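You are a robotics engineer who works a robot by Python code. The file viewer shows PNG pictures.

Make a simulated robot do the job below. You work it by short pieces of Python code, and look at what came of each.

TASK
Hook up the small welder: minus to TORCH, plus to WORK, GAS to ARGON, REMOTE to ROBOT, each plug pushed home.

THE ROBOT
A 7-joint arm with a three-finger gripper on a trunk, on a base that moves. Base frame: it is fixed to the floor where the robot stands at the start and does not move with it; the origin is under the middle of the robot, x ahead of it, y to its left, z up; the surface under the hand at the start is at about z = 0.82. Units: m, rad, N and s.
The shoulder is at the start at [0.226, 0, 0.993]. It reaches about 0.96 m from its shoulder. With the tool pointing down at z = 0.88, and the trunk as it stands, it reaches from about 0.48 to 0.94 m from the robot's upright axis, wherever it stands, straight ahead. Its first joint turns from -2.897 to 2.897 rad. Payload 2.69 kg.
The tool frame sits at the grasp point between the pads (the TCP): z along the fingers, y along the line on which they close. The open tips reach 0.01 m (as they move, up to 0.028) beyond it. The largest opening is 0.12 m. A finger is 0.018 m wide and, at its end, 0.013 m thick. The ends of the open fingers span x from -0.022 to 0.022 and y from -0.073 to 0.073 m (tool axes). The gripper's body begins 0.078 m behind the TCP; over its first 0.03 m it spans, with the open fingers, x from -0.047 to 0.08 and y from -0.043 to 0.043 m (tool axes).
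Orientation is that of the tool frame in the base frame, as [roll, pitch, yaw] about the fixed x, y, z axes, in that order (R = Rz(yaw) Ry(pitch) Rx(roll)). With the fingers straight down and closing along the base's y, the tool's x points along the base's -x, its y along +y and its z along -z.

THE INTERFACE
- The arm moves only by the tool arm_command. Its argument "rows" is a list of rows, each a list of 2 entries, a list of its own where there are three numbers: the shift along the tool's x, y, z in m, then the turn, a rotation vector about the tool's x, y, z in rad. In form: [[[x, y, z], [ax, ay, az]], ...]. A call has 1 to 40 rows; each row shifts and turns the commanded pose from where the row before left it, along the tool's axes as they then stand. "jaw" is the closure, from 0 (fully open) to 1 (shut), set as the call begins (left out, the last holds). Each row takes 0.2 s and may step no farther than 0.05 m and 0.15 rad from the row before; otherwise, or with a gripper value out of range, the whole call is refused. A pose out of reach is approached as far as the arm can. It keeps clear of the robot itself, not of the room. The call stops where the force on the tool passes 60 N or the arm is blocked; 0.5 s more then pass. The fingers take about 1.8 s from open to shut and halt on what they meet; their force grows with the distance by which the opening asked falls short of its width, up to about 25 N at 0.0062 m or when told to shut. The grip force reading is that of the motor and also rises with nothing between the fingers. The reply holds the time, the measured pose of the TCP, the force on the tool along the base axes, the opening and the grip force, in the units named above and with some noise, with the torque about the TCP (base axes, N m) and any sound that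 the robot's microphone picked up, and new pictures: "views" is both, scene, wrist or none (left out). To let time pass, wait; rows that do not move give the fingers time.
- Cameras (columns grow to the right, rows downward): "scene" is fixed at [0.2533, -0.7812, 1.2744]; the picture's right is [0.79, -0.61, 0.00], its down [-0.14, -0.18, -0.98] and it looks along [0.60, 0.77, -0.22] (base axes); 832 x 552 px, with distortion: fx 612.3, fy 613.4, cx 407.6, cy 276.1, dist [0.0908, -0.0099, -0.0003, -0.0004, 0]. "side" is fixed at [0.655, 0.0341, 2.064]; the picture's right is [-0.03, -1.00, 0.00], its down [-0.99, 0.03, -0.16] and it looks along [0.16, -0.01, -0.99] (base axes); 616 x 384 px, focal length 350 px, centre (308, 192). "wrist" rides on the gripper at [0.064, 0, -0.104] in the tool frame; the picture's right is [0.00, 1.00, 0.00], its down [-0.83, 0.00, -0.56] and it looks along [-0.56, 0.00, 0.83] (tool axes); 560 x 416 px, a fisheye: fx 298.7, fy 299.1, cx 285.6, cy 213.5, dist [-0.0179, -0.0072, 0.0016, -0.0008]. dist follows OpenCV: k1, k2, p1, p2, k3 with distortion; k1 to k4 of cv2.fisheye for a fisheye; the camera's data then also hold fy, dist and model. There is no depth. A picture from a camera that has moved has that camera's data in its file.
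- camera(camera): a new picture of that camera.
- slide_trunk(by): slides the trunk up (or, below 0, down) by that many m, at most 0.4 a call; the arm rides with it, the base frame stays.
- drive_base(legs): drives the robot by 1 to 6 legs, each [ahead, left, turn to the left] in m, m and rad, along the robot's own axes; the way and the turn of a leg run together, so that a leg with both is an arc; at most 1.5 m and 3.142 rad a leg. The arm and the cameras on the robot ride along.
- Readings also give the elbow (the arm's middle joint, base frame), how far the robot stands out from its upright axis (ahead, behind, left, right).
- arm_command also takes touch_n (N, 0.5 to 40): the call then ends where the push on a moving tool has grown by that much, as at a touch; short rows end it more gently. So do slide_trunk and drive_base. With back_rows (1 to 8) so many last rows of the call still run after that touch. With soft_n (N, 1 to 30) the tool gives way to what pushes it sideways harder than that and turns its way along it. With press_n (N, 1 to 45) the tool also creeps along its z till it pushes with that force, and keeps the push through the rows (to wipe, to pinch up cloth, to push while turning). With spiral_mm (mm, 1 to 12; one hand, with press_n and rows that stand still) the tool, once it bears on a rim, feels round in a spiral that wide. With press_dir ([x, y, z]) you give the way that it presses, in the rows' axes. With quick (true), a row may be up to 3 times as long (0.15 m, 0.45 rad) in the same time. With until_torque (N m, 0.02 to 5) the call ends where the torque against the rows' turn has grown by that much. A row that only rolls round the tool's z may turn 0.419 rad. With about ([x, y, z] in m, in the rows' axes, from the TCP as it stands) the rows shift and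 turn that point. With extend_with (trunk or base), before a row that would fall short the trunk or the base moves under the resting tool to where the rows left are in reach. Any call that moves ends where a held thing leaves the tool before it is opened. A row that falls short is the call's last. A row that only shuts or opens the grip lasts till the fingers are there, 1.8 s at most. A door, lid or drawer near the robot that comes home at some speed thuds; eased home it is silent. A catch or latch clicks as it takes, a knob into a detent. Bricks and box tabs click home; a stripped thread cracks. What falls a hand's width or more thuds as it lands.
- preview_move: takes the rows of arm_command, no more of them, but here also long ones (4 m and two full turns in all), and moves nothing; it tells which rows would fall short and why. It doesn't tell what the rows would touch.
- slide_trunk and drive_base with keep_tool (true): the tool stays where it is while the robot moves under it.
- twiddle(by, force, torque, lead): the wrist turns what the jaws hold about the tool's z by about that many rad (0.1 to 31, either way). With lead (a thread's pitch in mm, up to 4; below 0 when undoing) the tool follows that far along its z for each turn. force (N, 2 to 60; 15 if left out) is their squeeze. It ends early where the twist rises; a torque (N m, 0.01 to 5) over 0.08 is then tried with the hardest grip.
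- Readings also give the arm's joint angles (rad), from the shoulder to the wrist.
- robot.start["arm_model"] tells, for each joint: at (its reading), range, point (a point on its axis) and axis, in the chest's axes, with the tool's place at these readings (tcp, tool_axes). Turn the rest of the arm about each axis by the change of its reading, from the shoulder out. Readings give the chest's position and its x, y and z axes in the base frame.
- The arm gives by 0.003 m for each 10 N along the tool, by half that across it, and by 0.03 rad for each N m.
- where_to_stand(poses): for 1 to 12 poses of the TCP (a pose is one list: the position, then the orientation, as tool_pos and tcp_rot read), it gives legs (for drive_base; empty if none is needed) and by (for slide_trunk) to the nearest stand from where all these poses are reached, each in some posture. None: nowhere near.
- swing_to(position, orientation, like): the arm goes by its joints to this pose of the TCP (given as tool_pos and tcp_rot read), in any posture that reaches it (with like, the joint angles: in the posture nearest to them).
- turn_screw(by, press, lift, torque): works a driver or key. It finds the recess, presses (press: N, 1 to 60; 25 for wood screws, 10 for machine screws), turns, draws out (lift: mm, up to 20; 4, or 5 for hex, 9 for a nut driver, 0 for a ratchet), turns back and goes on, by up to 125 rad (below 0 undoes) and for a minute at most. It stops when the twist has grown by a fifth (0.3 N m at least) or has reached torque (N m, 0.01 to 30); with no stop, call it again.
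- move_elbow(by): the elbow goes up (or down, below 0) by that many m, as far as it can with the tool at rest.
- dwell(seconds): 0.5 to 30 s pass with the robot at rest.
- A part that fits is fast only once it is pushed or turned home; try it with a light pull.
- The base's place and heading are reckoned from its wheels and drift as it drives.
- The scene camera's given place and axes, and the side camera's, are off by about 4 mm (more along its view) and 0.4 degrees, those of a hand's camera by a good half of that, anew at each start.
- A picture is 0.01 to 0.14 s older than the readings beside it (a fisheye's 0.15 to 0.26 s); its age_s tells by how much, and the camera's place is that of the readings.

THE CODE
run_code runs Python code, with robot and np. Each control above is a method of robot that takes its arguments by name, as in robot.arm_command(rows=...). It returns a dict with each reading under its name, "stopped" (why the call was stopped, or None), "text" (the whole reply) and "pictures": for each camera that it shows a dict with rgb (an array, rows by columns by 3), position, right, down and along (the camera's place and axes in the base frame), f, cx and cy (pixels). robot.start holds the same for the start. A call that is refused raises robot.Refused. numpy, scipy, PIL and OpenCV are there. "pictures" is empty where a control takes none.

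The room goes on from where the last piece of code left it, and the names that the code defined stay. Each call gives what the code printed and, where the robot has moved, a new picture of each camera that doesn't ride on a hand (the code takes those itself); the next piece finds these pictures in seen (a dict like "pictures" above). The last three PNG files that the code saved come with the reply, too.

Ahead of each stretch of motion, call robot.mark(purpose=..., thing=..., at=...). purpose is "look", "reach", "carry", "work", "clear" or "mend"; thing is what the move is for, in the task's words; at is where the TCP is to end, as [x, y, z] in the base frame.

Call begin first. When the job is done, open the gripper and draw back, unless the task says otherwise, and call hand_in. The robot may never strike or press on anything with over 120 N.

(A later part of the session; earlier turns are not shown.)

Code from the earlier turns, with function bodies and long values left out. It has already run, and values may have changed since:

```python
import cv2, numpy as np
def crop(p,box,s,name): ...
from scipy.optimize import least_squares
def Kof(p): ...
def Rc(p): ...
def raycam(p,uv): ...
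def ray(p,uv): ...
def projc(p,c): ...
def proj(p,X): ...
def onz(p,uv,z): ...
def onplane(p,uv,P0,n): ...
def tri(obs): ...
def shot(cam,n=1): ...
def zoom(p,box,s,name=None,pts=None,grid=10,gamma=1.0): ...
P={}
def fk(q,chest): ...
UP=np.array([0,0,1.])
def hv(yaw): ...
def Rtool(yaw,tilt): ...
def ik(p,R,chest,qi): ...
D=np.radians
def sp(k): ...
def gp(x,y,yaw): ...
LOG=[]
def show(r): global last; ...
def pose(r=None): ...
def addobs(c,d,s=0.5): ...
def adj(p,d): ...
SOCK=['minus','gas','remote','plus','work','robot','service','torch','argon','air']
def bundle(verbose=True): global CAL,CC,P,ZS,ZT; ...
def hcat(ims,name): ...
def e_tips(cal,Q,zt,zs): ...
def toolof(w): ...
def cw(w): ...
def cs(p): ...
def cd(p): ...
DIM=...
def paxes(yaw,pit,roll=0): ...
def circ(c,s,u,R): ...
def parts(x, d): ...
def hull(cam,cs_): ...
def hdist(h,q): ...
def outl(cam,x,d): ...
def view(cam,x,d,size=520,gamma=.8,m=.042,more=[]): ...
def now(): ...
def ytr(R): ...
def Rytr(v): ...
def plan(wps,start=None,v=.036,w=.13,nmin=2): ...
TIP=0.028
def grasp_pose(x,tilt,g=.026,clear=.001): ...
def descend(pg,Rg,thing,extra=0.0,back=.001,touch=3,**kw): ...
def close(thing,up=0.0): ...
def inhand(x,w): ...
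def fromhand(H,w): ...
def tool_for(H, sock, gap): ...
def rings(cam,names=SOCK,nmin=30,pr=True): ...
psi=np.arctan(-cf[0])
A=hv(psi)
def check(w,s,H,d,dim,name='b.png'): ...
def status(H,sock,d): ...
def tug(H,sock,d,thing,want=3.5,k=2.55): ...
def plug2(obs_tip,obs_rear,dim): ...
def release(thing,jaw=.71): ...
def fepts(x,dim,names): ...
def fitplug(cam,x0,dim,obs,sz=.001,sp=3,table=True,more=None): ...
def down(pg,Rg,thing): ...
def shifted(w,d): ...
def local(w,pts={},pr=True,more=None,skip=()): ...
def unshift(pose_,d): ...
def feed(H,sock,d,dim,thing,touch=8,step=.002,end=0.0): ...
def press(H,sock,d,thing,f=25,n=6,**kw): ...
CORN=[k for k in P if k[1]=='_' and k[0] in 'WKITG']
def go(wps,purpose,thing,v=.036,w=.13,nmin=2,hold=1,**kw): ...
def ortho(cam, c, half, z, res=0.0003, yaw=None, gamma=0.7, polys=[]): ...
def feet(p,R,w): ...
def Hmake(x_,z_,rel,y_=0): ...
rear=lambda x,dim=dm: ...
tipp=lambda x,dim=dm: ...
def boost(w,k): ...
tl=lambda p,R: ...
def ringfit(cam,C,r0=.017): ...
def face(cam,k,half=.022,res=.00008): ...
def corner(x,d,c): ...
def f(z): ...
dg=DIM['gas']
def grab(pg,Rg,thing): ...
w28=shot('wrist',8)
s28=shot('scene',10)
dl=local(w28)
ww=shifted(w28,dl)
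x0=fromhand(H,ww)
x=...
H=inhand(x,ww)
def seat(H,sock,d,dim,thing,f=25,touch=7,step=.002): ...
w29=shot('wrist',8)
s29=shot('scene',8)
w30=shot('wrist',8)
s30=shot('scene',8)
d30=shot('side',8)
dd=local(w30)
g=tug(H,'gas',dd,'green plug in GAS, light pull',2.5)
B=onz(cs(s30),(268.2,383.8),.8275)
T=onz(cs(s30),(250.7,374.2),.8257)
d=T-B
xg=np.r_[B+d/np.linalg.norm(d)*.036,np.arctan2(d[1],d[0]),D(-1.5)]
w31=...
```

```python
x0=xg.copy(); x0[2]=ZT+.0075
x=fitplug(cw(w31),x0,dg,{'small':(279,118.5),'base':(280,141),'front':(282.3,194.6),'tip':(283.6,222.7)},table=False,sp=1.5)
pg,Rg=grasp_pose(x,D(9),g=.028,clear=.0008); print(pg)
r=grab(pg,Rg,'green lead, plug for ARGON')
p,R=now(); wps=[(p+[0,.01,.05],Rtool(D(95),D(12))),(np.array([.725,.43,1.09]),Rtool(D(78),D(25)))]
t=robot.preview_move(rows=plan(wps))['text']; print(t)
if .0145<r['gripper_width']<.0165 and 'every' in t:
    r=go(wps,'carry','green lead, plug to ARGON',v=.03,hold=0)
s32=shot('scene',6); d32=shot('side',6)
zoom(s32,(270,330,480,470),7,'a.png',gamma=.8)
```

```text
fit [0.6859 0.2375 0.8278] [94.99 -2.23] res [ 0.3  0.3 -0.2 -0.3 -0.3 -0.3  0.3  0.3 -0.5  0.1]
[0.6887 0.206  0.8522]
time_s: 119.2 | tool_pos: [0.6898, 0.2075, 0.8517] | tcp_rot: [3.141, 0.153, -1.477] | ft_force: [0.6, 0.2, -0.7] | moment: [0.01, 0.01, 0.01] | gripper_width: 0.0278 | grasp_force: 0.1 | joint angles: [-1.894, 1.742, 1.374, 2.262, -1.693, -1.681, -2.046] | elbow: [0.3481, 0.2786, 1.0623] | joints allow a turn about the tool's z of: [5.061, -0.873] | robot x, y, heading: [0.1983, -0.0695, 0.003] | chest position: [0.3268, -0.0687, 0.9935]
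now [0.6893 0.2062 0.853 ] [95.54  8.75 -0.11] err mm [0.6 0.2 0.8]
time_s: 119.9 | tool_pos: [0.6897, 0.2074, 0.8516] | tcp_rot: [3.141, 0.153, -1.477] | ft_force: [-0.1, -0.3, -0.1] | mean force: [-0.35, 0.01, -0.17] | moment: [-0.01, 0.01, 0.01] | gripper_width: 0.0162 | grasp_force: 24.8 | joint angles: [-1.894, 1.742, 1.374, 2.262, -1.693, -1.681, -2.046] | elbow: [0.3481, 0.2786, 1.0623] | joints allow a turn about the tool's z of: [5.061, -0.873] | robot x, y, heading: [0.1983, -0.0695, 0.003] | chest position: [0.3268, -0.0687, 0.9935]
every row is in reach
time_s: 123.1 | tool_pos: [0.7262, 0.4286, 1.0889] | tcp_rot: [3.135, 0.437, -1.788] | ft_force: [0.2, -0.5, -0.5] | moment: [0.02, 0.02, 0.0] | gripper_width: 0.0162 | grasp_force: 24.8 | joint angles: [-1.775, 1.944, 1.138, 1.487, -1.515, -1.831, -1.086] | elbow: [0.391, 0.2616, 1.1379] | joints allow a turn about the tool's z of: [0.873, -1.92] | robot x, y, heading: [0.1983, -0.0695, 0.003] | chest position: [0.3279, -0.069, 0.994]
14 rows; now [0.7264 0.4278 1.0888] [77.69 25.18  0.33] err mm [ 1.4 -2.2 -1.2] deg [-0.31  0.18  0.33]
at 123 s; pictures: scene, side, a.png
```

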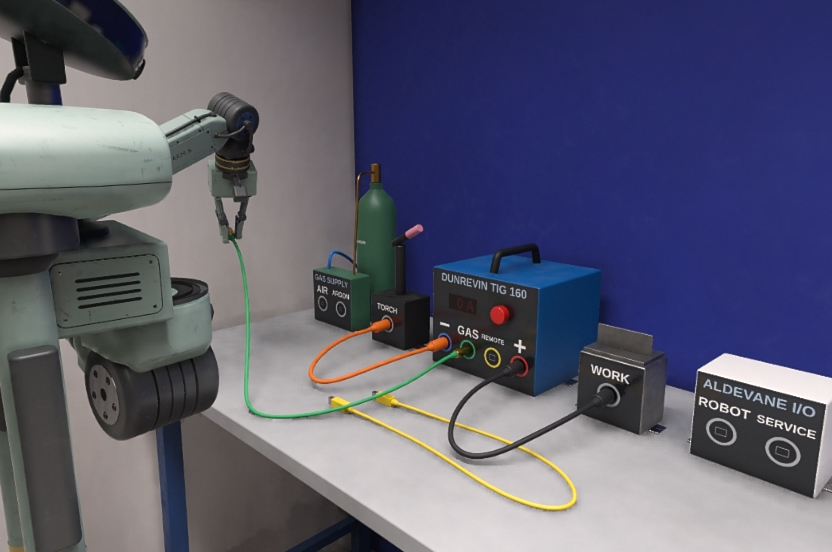

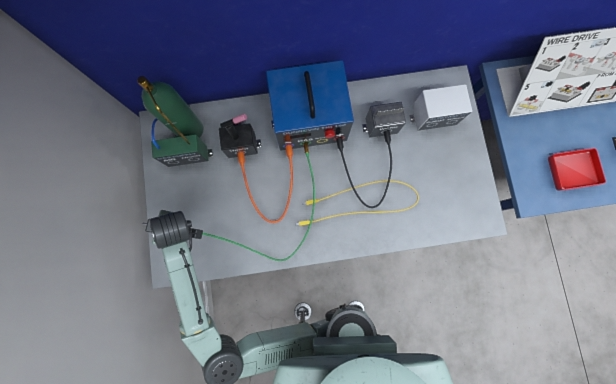

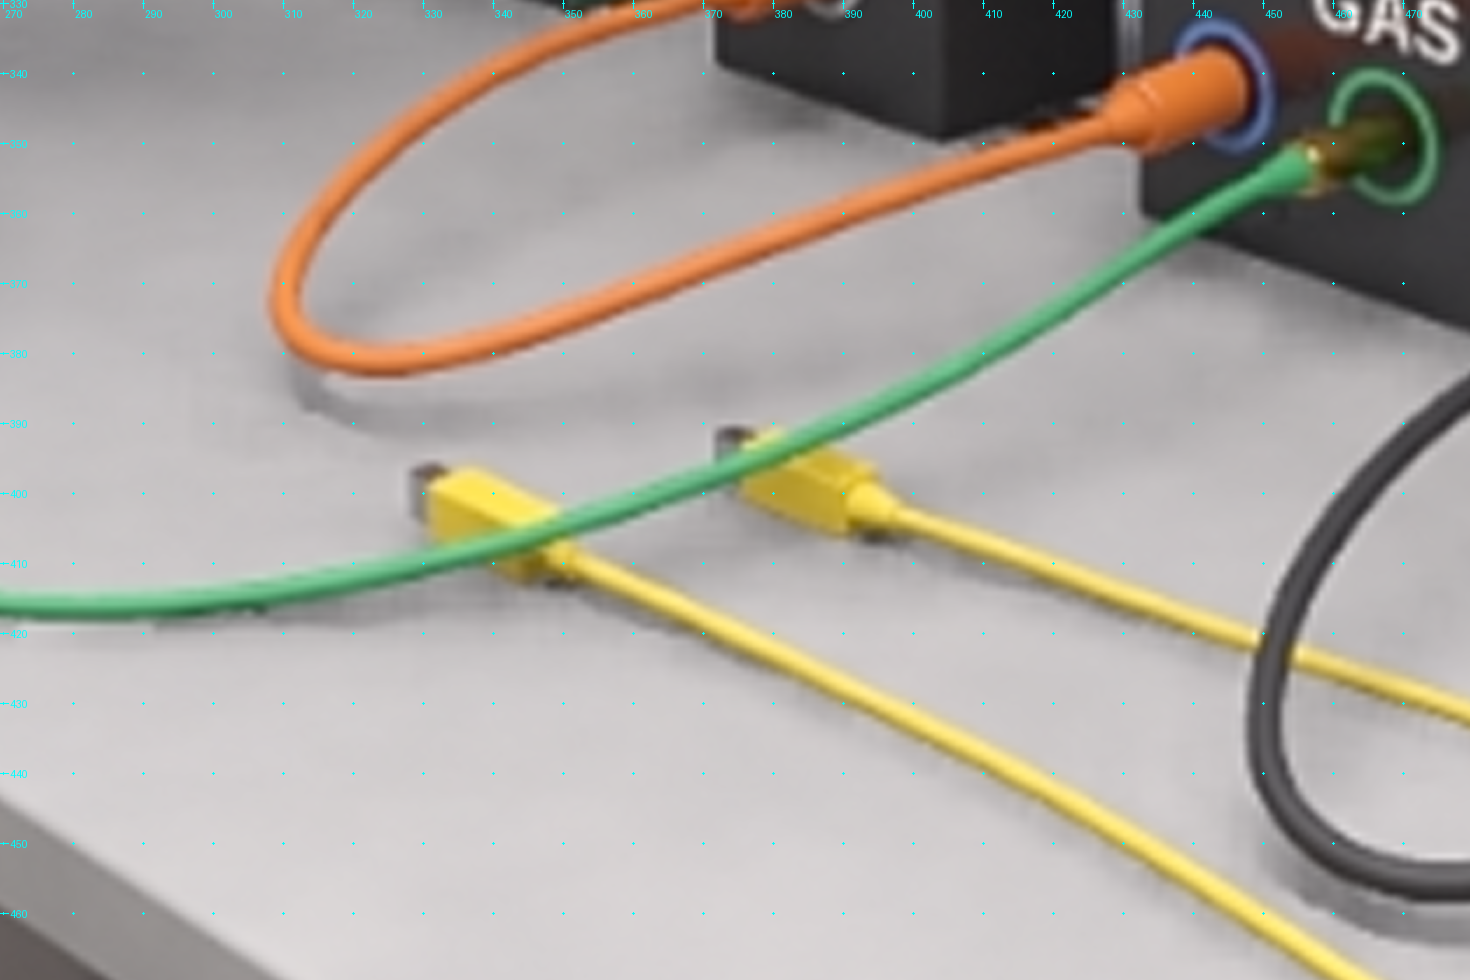

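```python
wps=[(np.array([.77,.47,1.095]),Rtool(D(35),D(17))),(np.array([.825,.46,1.06]),Rtool(D(0),D(13)))]
t=robot.preview_move(rows=plan(wps))['text']; print(t)
if 'every' in t: r=go(wps,'carry','green lead, plug to ARGON',v=.03,hold=0)
s32=shot('scene',6); d32=shot('side',6); w32=shot('wrist',6)
zoom(s32,(230,310,480,450),6,'a.png',gamma=.8)
zoom(w32,(245,130,325,290),6,'b.png',gamma=.7)
```

```text
every row is in reach
time_s: 126.1 | tool_pos: [0.8253, 0.4623, 1.0618] | tcp_rot: [3.139, 0.23, 3.138] | ft_force: [-0.4, 0.1, -0.4] | moment: [-0.02, -0.06, 0.02] | gripper_width: 0.0162 | grasp_force: 24.8 | joint angles: [-1.353, 1.88, 1.141, 0.712, -1.59, -1.888, 0.55] | elbow: [0.5293, 0.255, 1.1153] | joints allow a turn about the tool's z of: [2.443, -3.491] | robot x, y, heading: [0.1983, -0.0695, 0.003] | chest position: [0.3271, -0.0692, 0.9924]
13 rows; now [0.8256 0.4629 1.0612] [-0.03 13.31  0.05] err mm [0.6 2.9 1.2] deg [-0.03  0.31  0.05]
at 126 s; pictures: scene, side, a.png, b.png
```

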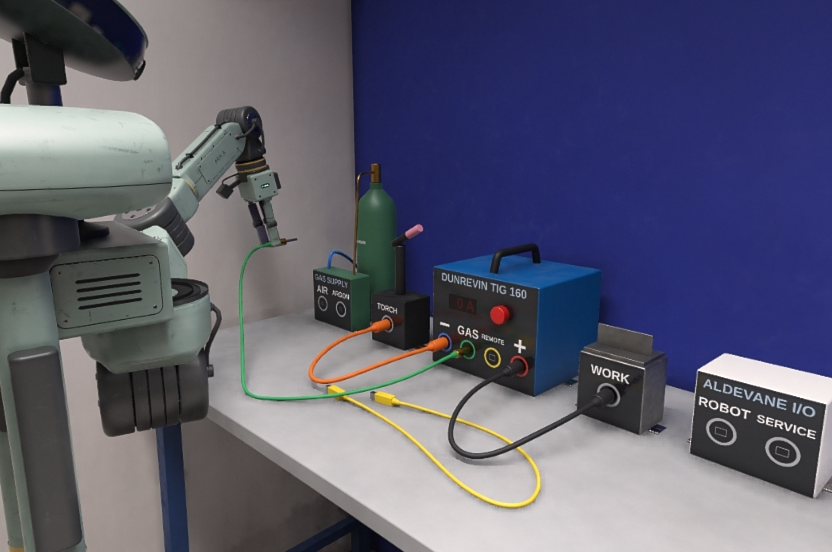

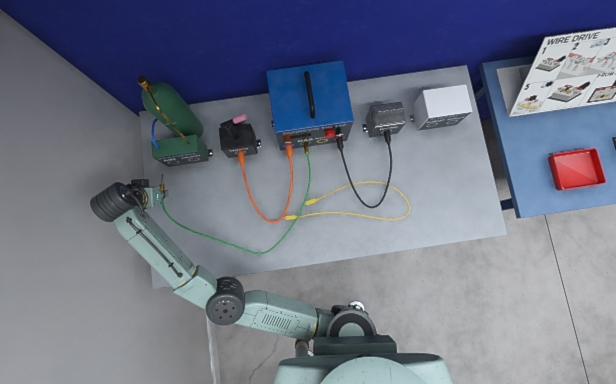

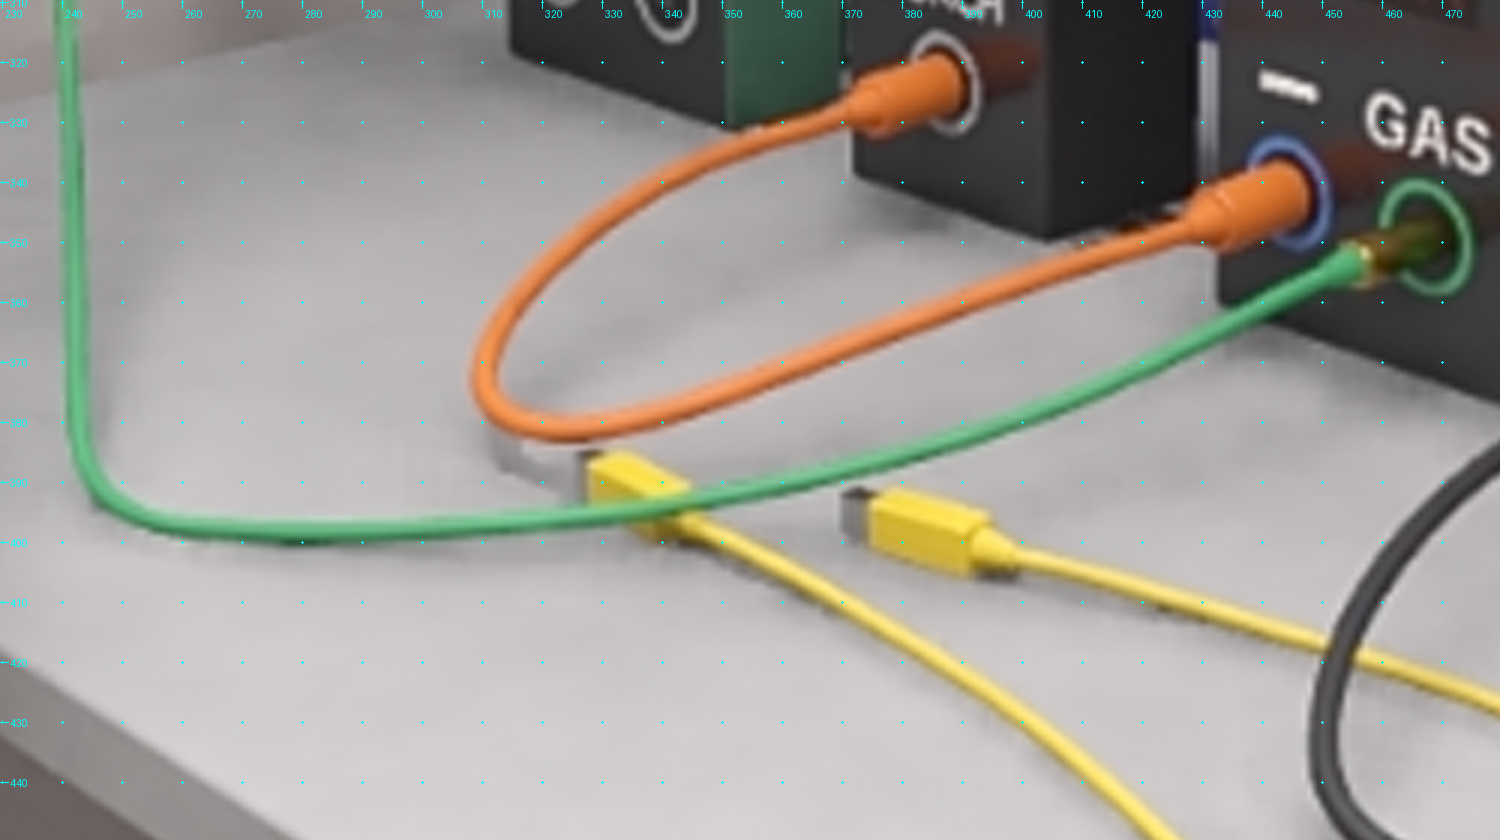

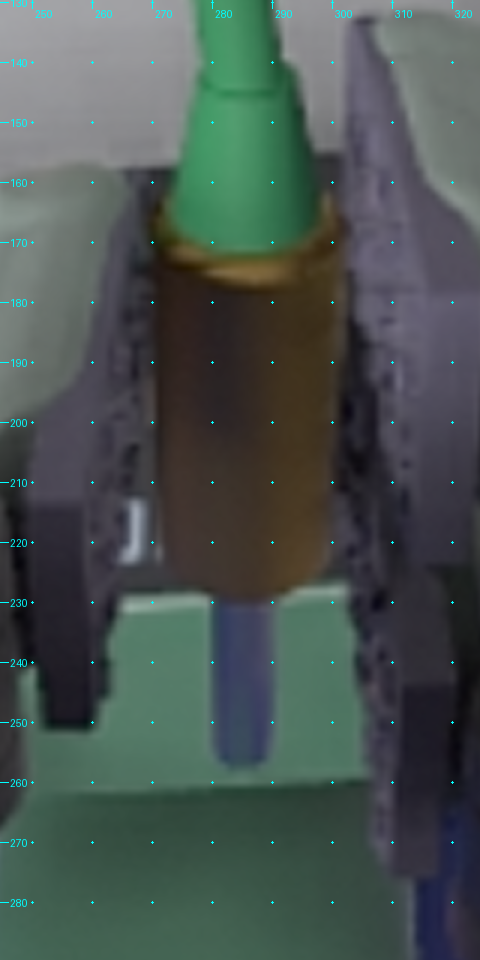

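```python
H=Hmake(-.028,.029,D(10.3))
gobs={'small':(285,145.3),'base':(285.3,172.3),'front':(285.2,229.8),'tip':(285,257.7)}
x=fitplug(cw(w32),fromhand(H,w32),dg,gobs,table=False,sz=.001,sp=2); H=inhand(x,w32); print(H,np.degrees(np.arcsin(H[1][2,0])))
pt,Rt=tool_for(H,P['argon']+UP*.0005,dg['l']+.018); print(pt)
r=go([(np.array([.86,.43,.945]),Rtool(D(5),D(11))),(pt,Rt)],'carry','green lead, plug to ARGON',v=.03)
w33=shot('wrist',8); s33=shot('scene',10); dl=local(w33); check(w33,s33,H,dl,dg); status(H,'argon',dl)
zoom(w33,(0,100,560,370),3,'a.png',grid=20,pts=[proj(cw(shifted(w33,dl)),P[k]) for k in SOCK+CORN],gamma=.7)
```

```text
fit [0.8584 0.4629 1.0396] [0.1  2.77] res [ 0.4  1.  -0.4 -1.6 -0.3  0.9  0.3 -0.4 -0.1  0.2]
(array([-0.027 ,  0.    ,  0.0286]), array([[-0.9831,  0.0024, -0.1829],
       [ 0.0023,  1.    ,  0.0007],
       [ 0.1829,  0.0002, -0.9831]])) 10.538689512522092
[0.8978 0.4146 0.8919]
time_s: 128.6 | tool_pos: [0.8977, 0.4132, 0.8913] | tcp_rot: [-3.14, 0.179, -3.026] | ft_force: [0.4, -1.0, -0.7] | moment: [0.01, -0.01, 0.02] | gripper_width: 0.0162 | grasp_force: 24.8 | joint angles: [-1.36, 1.628, 1.276, 1.068, -1.51, -1.681, 0.173] | elbow: [0.5362, 0.2735, 1.0249] | joints allow a turn about the tool's z of: [2.793, -3.142] | robot x, y, heading: [0.1983, -0.0695, 0.003] | chest position: [0.3271, -0.0692, 0.9919]
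10 rows; now [0.8973 0.4131 0.8924] [ 6.68 10.26 -0.11] err mm [-0.5 -1.5  0.5] deg [ 0.04 -0.28 -0.15]
local shift ahead,left,up mm [-0.62 -0.24 -0.83] rot deg [-0.01  0.03  0.06] [('torch', 46, [0.0, 0.0], np.float64(17.18)), ('argon', 57, [-0.0, -0.0], np.float64(17.02))] []
  gap,left,up mm [48.41 -1.72 -0.01] yaw,pitch,roll [ 0.1  -0.3  -0.15] F ahead,left,up [ 0.3 -1.  -0.7] stopped None
at 129 s; pictures: scene, side, b.png, a.png
```

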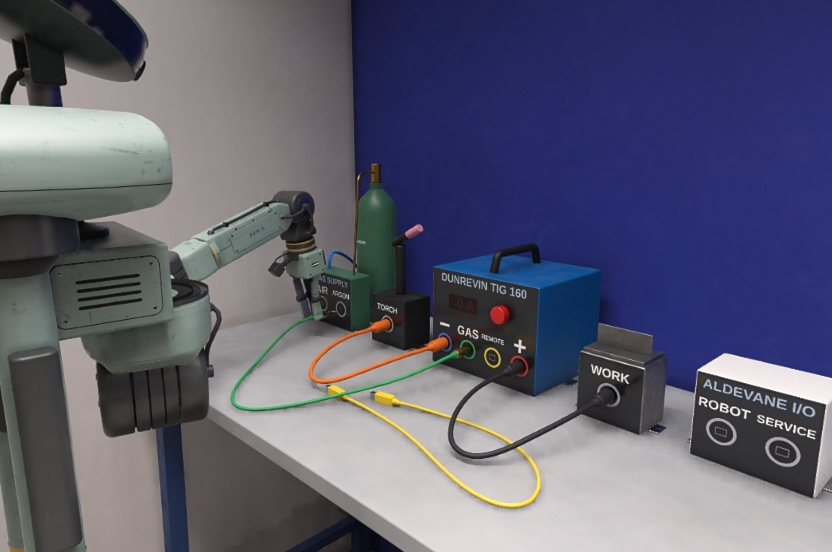

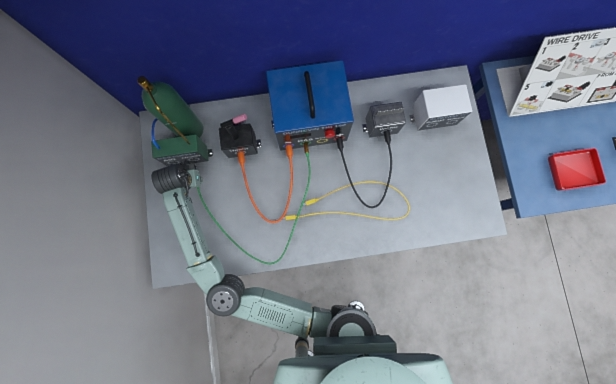

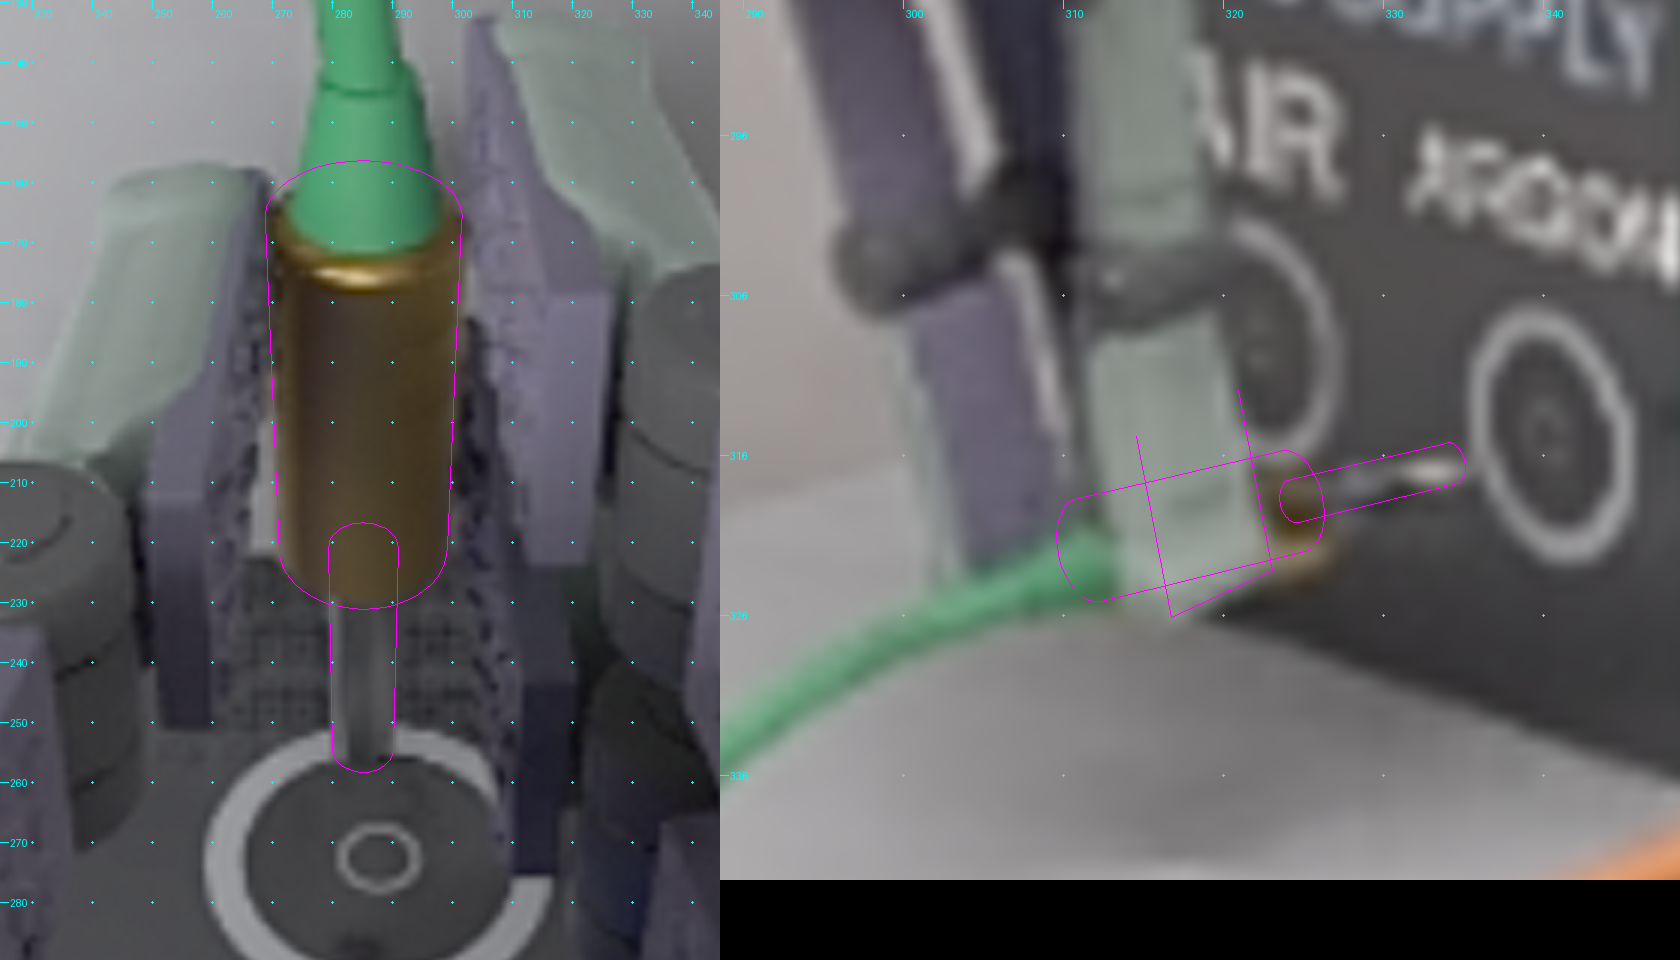

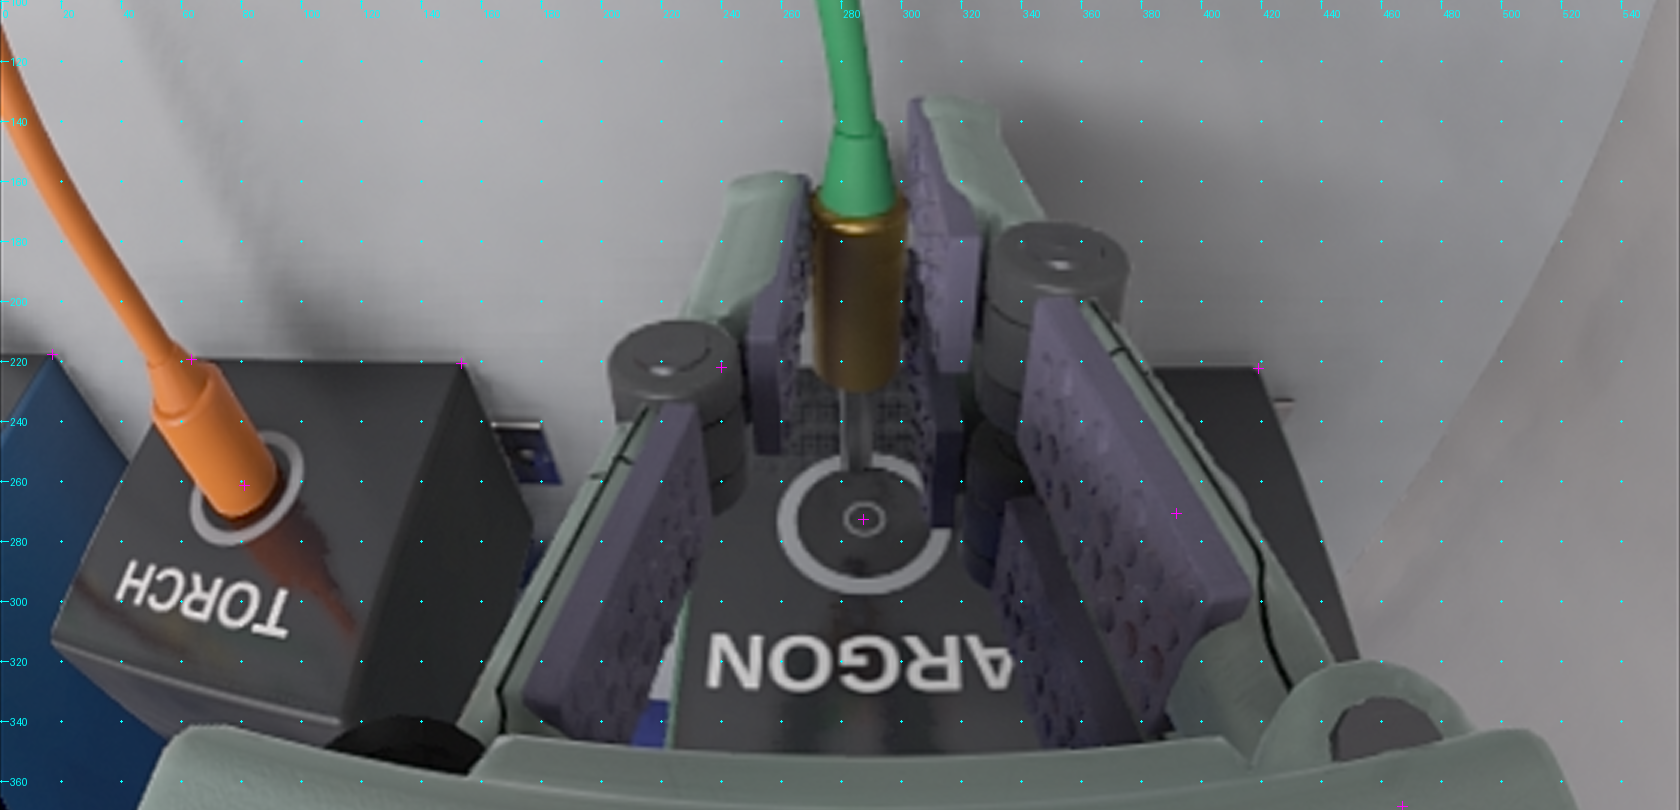

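```python
ww=shifted(w33,dl); x0=fromhand(H,ww); print(proj(cs(s33),rear(x0,dg)),proj(cs(s33),tipp(x0,dg)))
x=fitplug(cw(ww),x0,dg,gobs,table=False,sz=.002,sp=2,more=lambda x:np.r_[proj(cs(s33),rear(x,dg))-[311.7,316.8],proj(cs(s33),tipp(x,dg))-[334.4,310.9]]/.5)
H=inhand(x,ww); print(H,np.degrees(np.arcsin(H[1][2,0]))); status(H,'argon',dl)
def seat(H,sock,d,dim,thing,f=22,n=9,touch=6,step=.0025):
    g=feed(H,sock,d,dim,thing,touch=touch,step=step)
    if g>dim['l']*.4+.003: print('NOT IN'); return False
    g=press(H,sock,d,thing,f,n)
    if 'heard' not in last['text'] and 'heard' not in LOG[-2]['text']: print('NO SNAP'); return False
    if np.array(last['ft_force'])@A>-14 or g>.6: print('LOW FORCE / GAP'); return False
    tug(H,sock,d,thing+', light pull',2.5); return True
seat(H,'argon',dl,dg,'green plug into ARGON',22,10)
w34=shot('wrist',8); s34=shot('scene',8); d34=shot('side',8); dd=local(w34); check(w34,s34,H,dd,dg,'c.png'); status(H,'argon',dd)
print((w34['rgbf'][222:252,282:289]@[.3,.59,.11]).mean(1).round(0))
ortho(cd(d34),(.82,-.15),.45,ZT+.005,res=.0006).crop((0,250,1500,1150)).save('b.png')
zoom(s34,(305,365,425,425),13,'a.png',gamma=.8)
```

```text
[311.5263 315.9209] [334.3049 310.507 ]
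fit [0.9289 0.4165 0.8675] [6.88 0.15] res [ 0.4  1.3 -0.4 -1.8 -0.3  0.5  0.3 -0.2  0.2 -0.4  0.2 -1.   0.3 -0.5]
(array([-0.0276,  0.    ,  0.0295]), array([[-0.9845,  0.002 , -0.1752],
       [ 0.0024,  1.    , -0.002 ],
       [ 0.1752, -0.0024, -0.9845]])) 10.088598417251358
  gap,left,up mm [47.65 -1.71 -0.78] yaw,pitch,roll [0.1  0.15 0.  ] F ahead,left,up [ 0.3 -1.  -0.7] stopped None
time_s: 132.1 | tool_pos: [0.9329, 0.4209, 0.8925] | tcp_rot: [-3.14, 0.177, -3.026] | ft_force: [0.7, 0.2, 0.4] | moment: [0.04, 0.08, 0.03] | gripper_width: 0.0162 | grasp_force: 24.7 | joint angles: [-1.229, 1.656, 1.3, 0.862, -1.501, -1.66, 0.246] | elbow: [0.578, 0.2565, 1.0318] | joints allow a turn about the tool's z of: [2.618, -3.142] | robot x, y, heading: [0.1984, -0.0695, 0.003] | chest position: [0.3272, -0.0688, 0.9947] | stopped in row 15: the force on the tool changed by as much as was asked; the commanded pose now lies on the row's line, as far along as the tool got
  gap,left,up mm [11.88  0.04 -0.45] yaw,pitch,roll [0.06 0.01 0.14] F ahead,left,up [0.7 0.1 0.4] stopped stopped in row 15: the force on the tool changed by as much as was asked; the commanded pose now lies on the row's line, as far along as the tool got
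time_s: 134.4 | tool_pos: [0.9458, 0.4221, 0.8936] | tcp_rot: [-3.139, 0.158, -3.025] | ft_force: [-16.5, -5.8, 1.0] | mean force: [-11.13, -3.47, 0.47] | moment: [-0.09, 0.41, -0.07] | gripper_width: 0.0162 | grasp_force: 24.6 | joint angles: [-1.138, 1.672, 1.304, 0.71, -1.485, -1.672, 0.305] | elbow: [0.6073, 0.2438, 1.0413] | joints allow a turn about the tool's z of: [2.618, -3.316] | robot x, y, heading: [0.1983, -0.0695, 0.003] | chest position: [0.326, -0.0697, 0.995] | heard: snap
  gap,left,up mm [-0.61  1.59 -0.43] yaw,pitch,roll [ 0.13 -1.1  -0.2 ] F ahead,left,up [-11.5  -2.1   0.5] stopped None
time_s: 135.2 | tool_pos: [0.9455, 0.4217, 0.8933] | tcp_rot: [-3.138, 0.178, -3.025] | ft_force: [-1.5, 0.1, -0.7] | mean force: [-1.95, 0.36, -0.16] | moment: [0.03, 0.15, 0.05] | gripper_width: 0.0162 | grasp_force: 24.7 | joint angles: [-1.168, 1.662, 1.293, 0.764, -1.485, -1.66, 0.281] | elbow: [0.5993, 0.2461, 1.0349] | joints allow a turn about the tool's z of: [2.618, -3.316] | robot x, y, heading: [0.1985, -0.0695, 0.003] | chest position: [0.3273, -0.0693, 0.9946]
  gap,left,up mm [-2.9   0.34  0.22] yaw,pitch,roll [ 0.3   0.2  -0.01] F ahead,left,up [-1.9  0.6 -0.2] stopped None
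local shift ahead,left,up mm [-2.17 -0.19 -0.7 ] rot deg [-0.02  0.02  0.08] [('torch', 46, [-0.1, -0.0], np.float64(17.13)), ('air', 59, [0.0, -0.0], np.float64(17.02))] []
  gap,left,up mm [-1.36  0.39  0.34] yaw,pitch,roll [ 0.32  0.2  -0.02] F ahead,left,up [-1.9  0.6 -0.2] stopped None
[26. 25. 24. 23. 22. 21. 13. 10. 10. 12. 13. 13. 14. 14. 15. 14. 14. 17. 41. 47. 48. 47. 46. 47. 30.  7. 10. 11. 11. 10.]
at 135 s; pictures: scene, side, c.png, b.png, a.png
```

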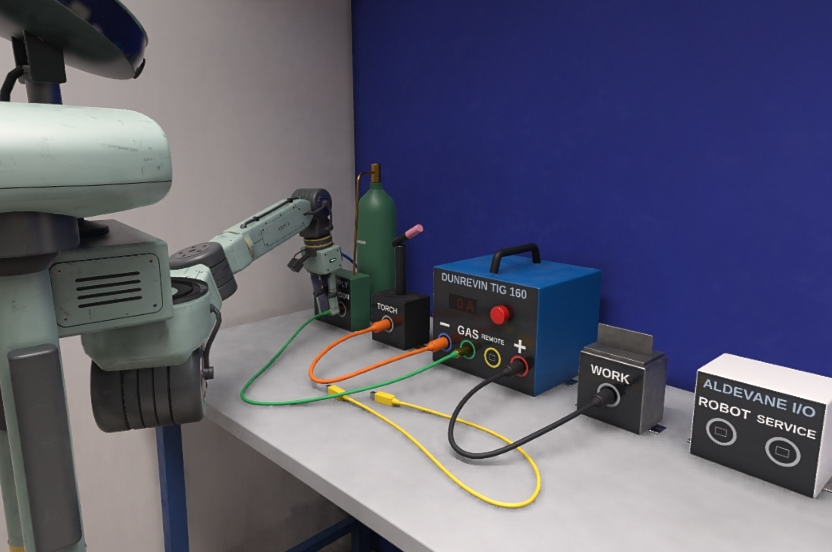

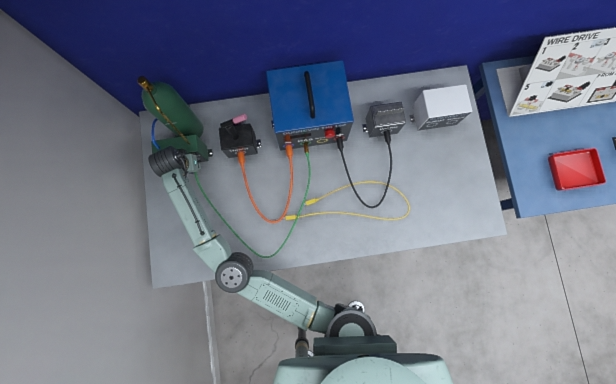

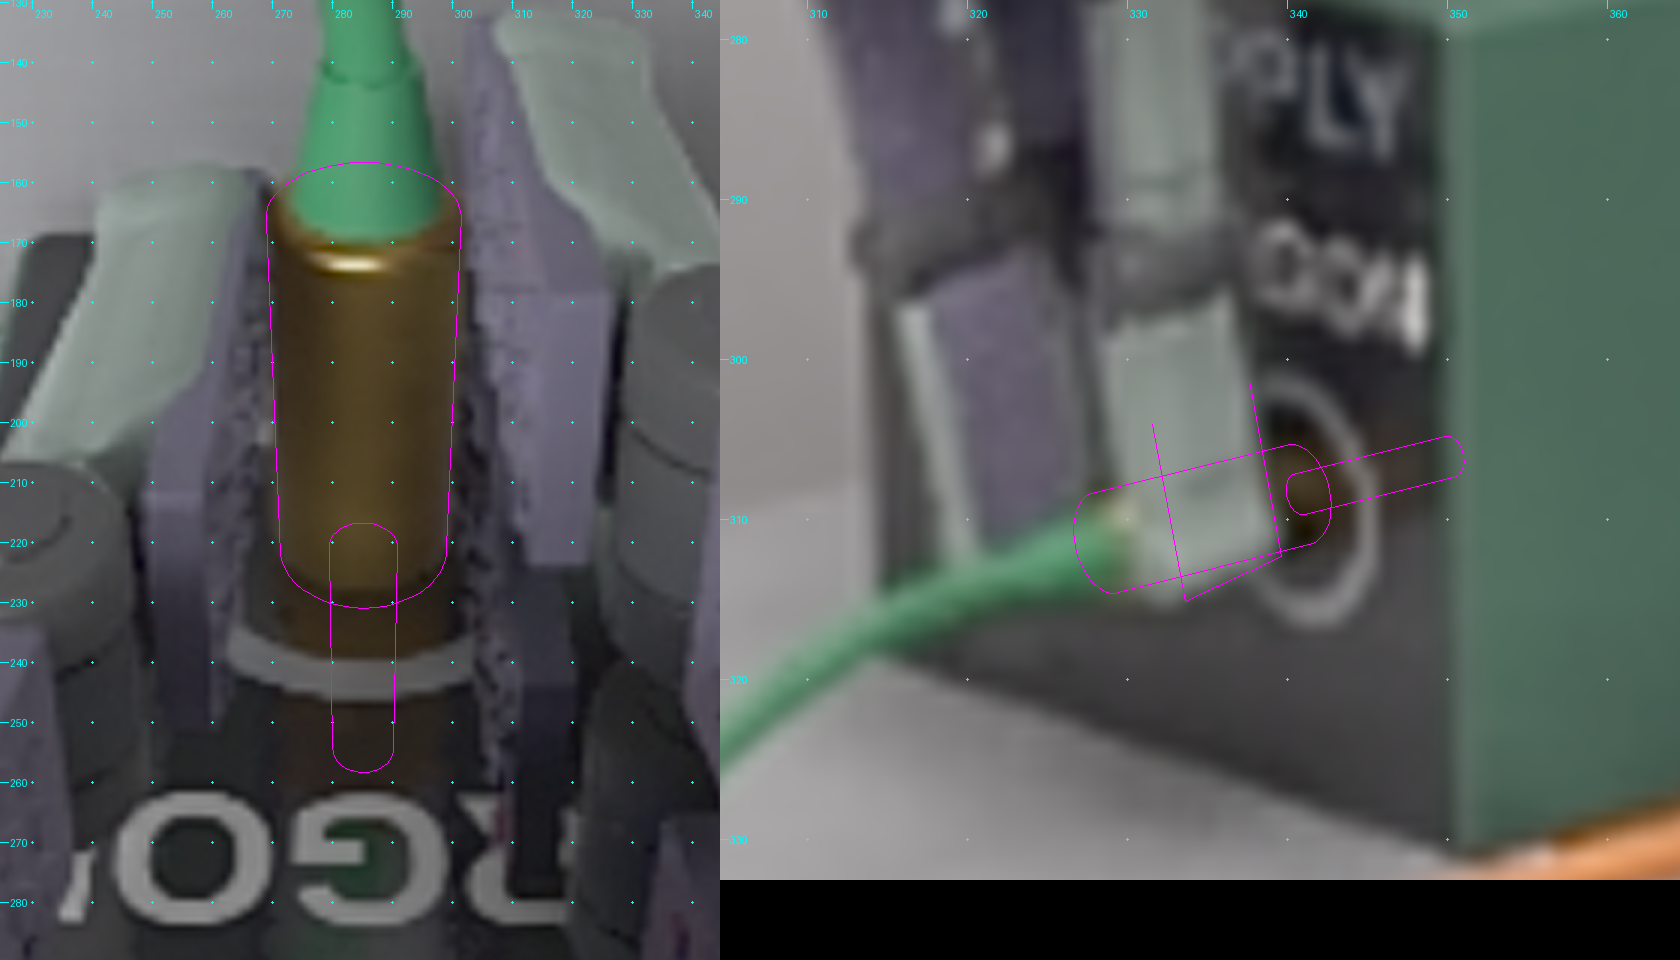

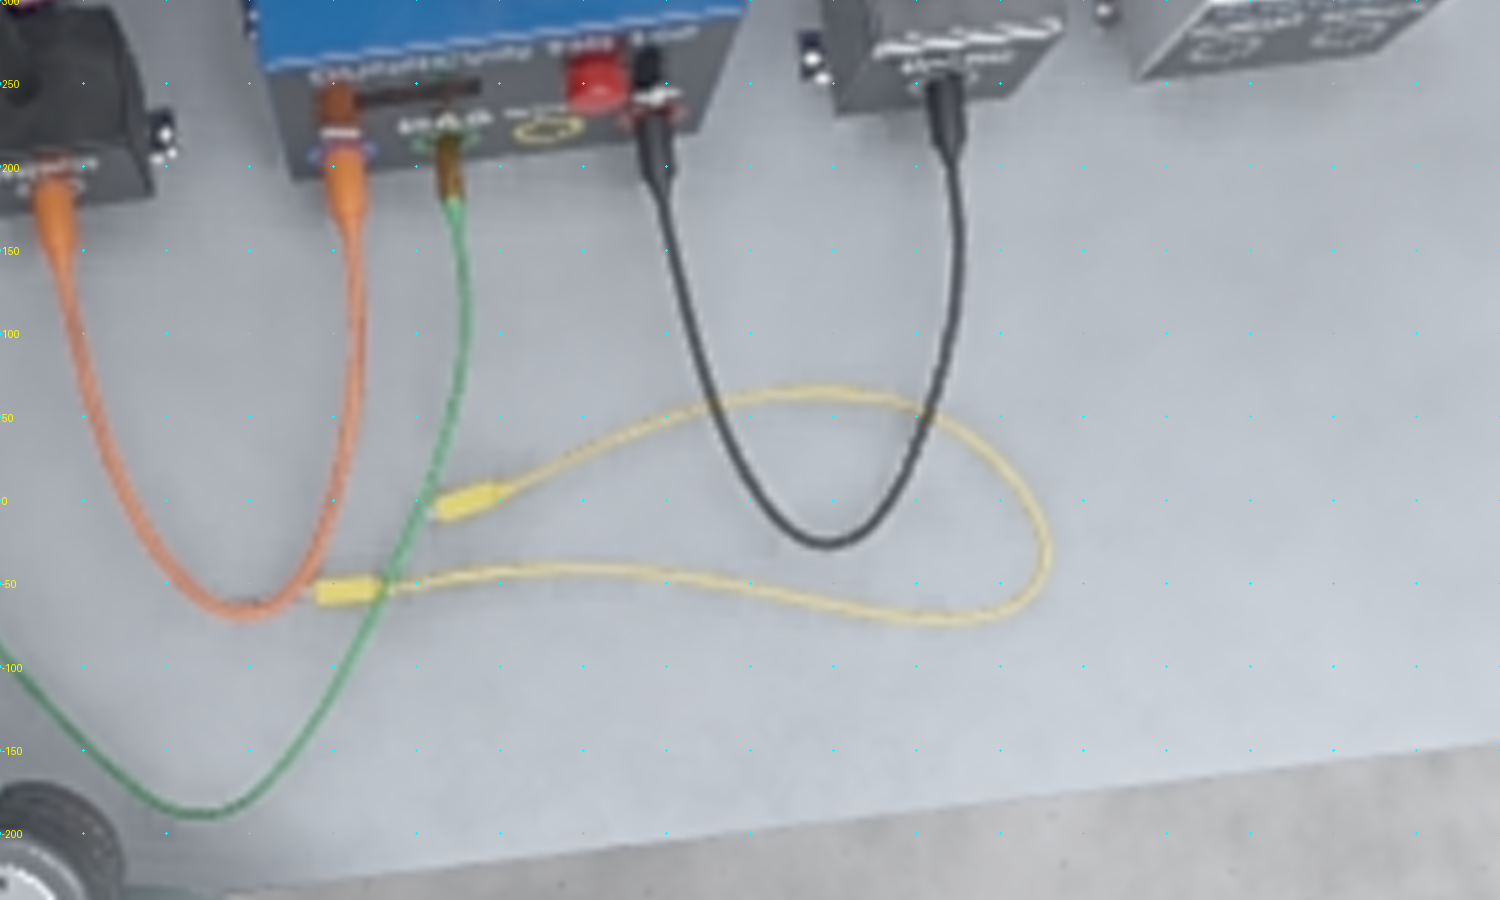

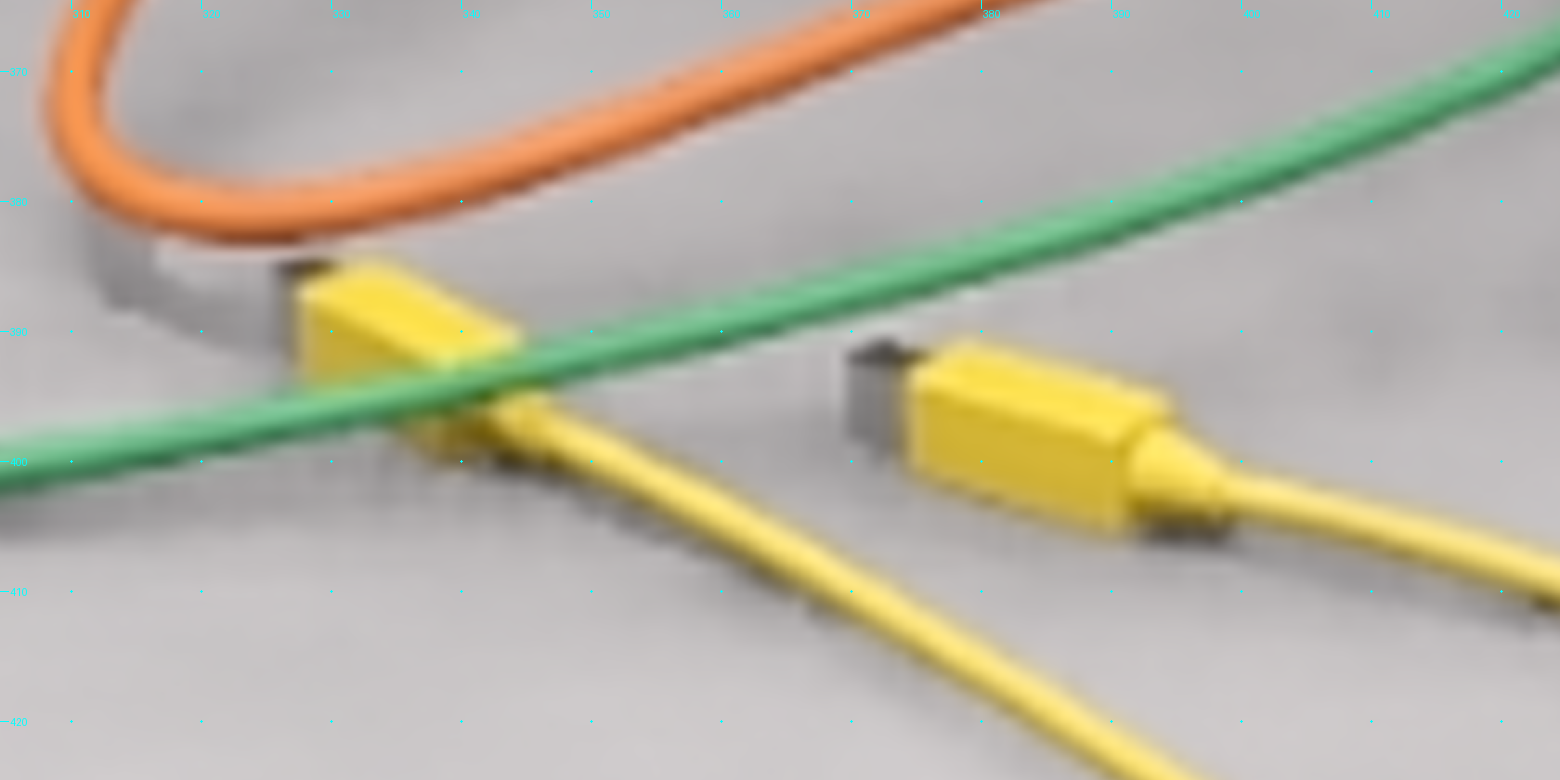

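```python
g=tug(H,'argon',dd,'green plug in ARGON, light pull',3)
dy=dict(W=.0125,H=.0157,L=.0355,w=.0078,h=.012,l=.0128); DIM['rj']=dy
def fitbox(obs,x0,d,prior=None,offs=()):
    def f(z):
        r=[(proj(cam,corner(z[:6],d,c))-u)/s for cam,c,u,s in obs]
        if prior: r.append(prior(z[:6]))
        return np.concatenate(r)
    s=least_squares(f,x0,x_scale=[.001]*3+[.02]*3,loss='soft_l1',f_scale=2); print('fit',s.x[:3],np.degrees(s.x[3:]).round(2),'res',s.fun.round(1)); return s.x
c=cs(s34)
xF=fitbox([(c,k,u,.5) for k,u in [(('b',1,1,-1),(390.8,405.8)),(('b',1,1,1),(390.8,397.7)),(('b',1,-1,1),(394.8,395.4)),(('b',0,1,1),(374.2,393)),(('b',0,1,-1),(374.2,401.2)),(('b',0,-1,1),(378.6,390.7)),(('n',1,1,1),(369.6,391.9)),(('n',1,1,-1),(369.6,398))]],np.r_[.815,.037,.828,D(108),0,0],dy,lambda x:np.r_[(x[2]-.8272)/.0005,x[4:]/.02])
print(proj(cd(d34),xF[:3]))
def edges(cam,x,d):
    o=[]
    for k,(r1,r2) in parts(x,d).items():
        u1,u2=proj(cam,r1),proj(cam,r2); o+=[u1,u2]+[np.array([u1[i],u2[i]]) for i in range(4)]
    return o
cabF=onz(cs(s34),(412.5,406.6),ZT+.004); print(cabF,np.linalg.norm(cabF-xF[:3]))
Rr=Rtool(D(85),0); wd=.026
pr_=np.r_[cabF[:2],ZT+TIP]+Rr[:,1]*(wd/2+.006)-hv(D(23))*.002
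ortho(cd(d34),xF[:3],.14,ZT+.005,res=.0003,polys=feet(pr_,Rr,wd)+[np.array([corner(xF,dy,('b',a,b,0)) for a,b in((0,1),(0,-1),(1,-1),(1,1),(0,1))])]).save('b.png')
p,R=now(); st=(p+UP*.04-A*.022,R)
wps=[(np.array([.85,.15,.935]),Rtool(D(48),D(5))),(pr_+UP*.03,Rr)]
print(robot.preview_move(rows=plan([st])+plan(wps,start=st)+plan([grasp_pose(xF,D(16),g=.028)],start=wps[-1]))['text'])
```

```text
time_s: 135.9 | tool_pos: [0.9458, 0.4213, 0.8936] | tcp_rot: [-3.14, 0.182, -3.025] | ft_force: [1.3, 2.6, -0.1] | mean force: [0.89, 2.8, -0.7] | moment: [0.06, 0.06, 0.11] | gripper_width: 0.0162 | grasp_force: 25.1 | joint angles: [-1.176, 1.66, 1.292, 0.778, -1.484, -1.656, 0.274] | elbow: [0.5963, 0.2504, 1.0392] | joints allow a turn about the tool's z of: [2.618, -3.316] | robot x, y, heading: [0.1984, -0.0695, 0.003] | chest position: [0.3273, -0.0692, 0.9946]
  gap,left,up mm [-0.34  0.56 -0.56] yaw,pitch,roll [0.35 0.25 0.07] F ahead,left,up [ 1.2  2.7 -0.7] stopped None
fit [0.8124 0.0365 0.8272] [107.36  -0.33   0.04] res [-0.1  1.1 -0.2 -0.   0.5 -0.4  0.1 -0.3  0.4  0.3  0.2 -0.5 -0.5 -0.4 -0.3  0.3 -0.1 -0.3  0. ]
[305.7383 203.3238]
[ 0.8396 -0.0307  0.8243] 0.07254029940073055
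every row is in reach
at 136 s; pictures: scene, side, b.png
```

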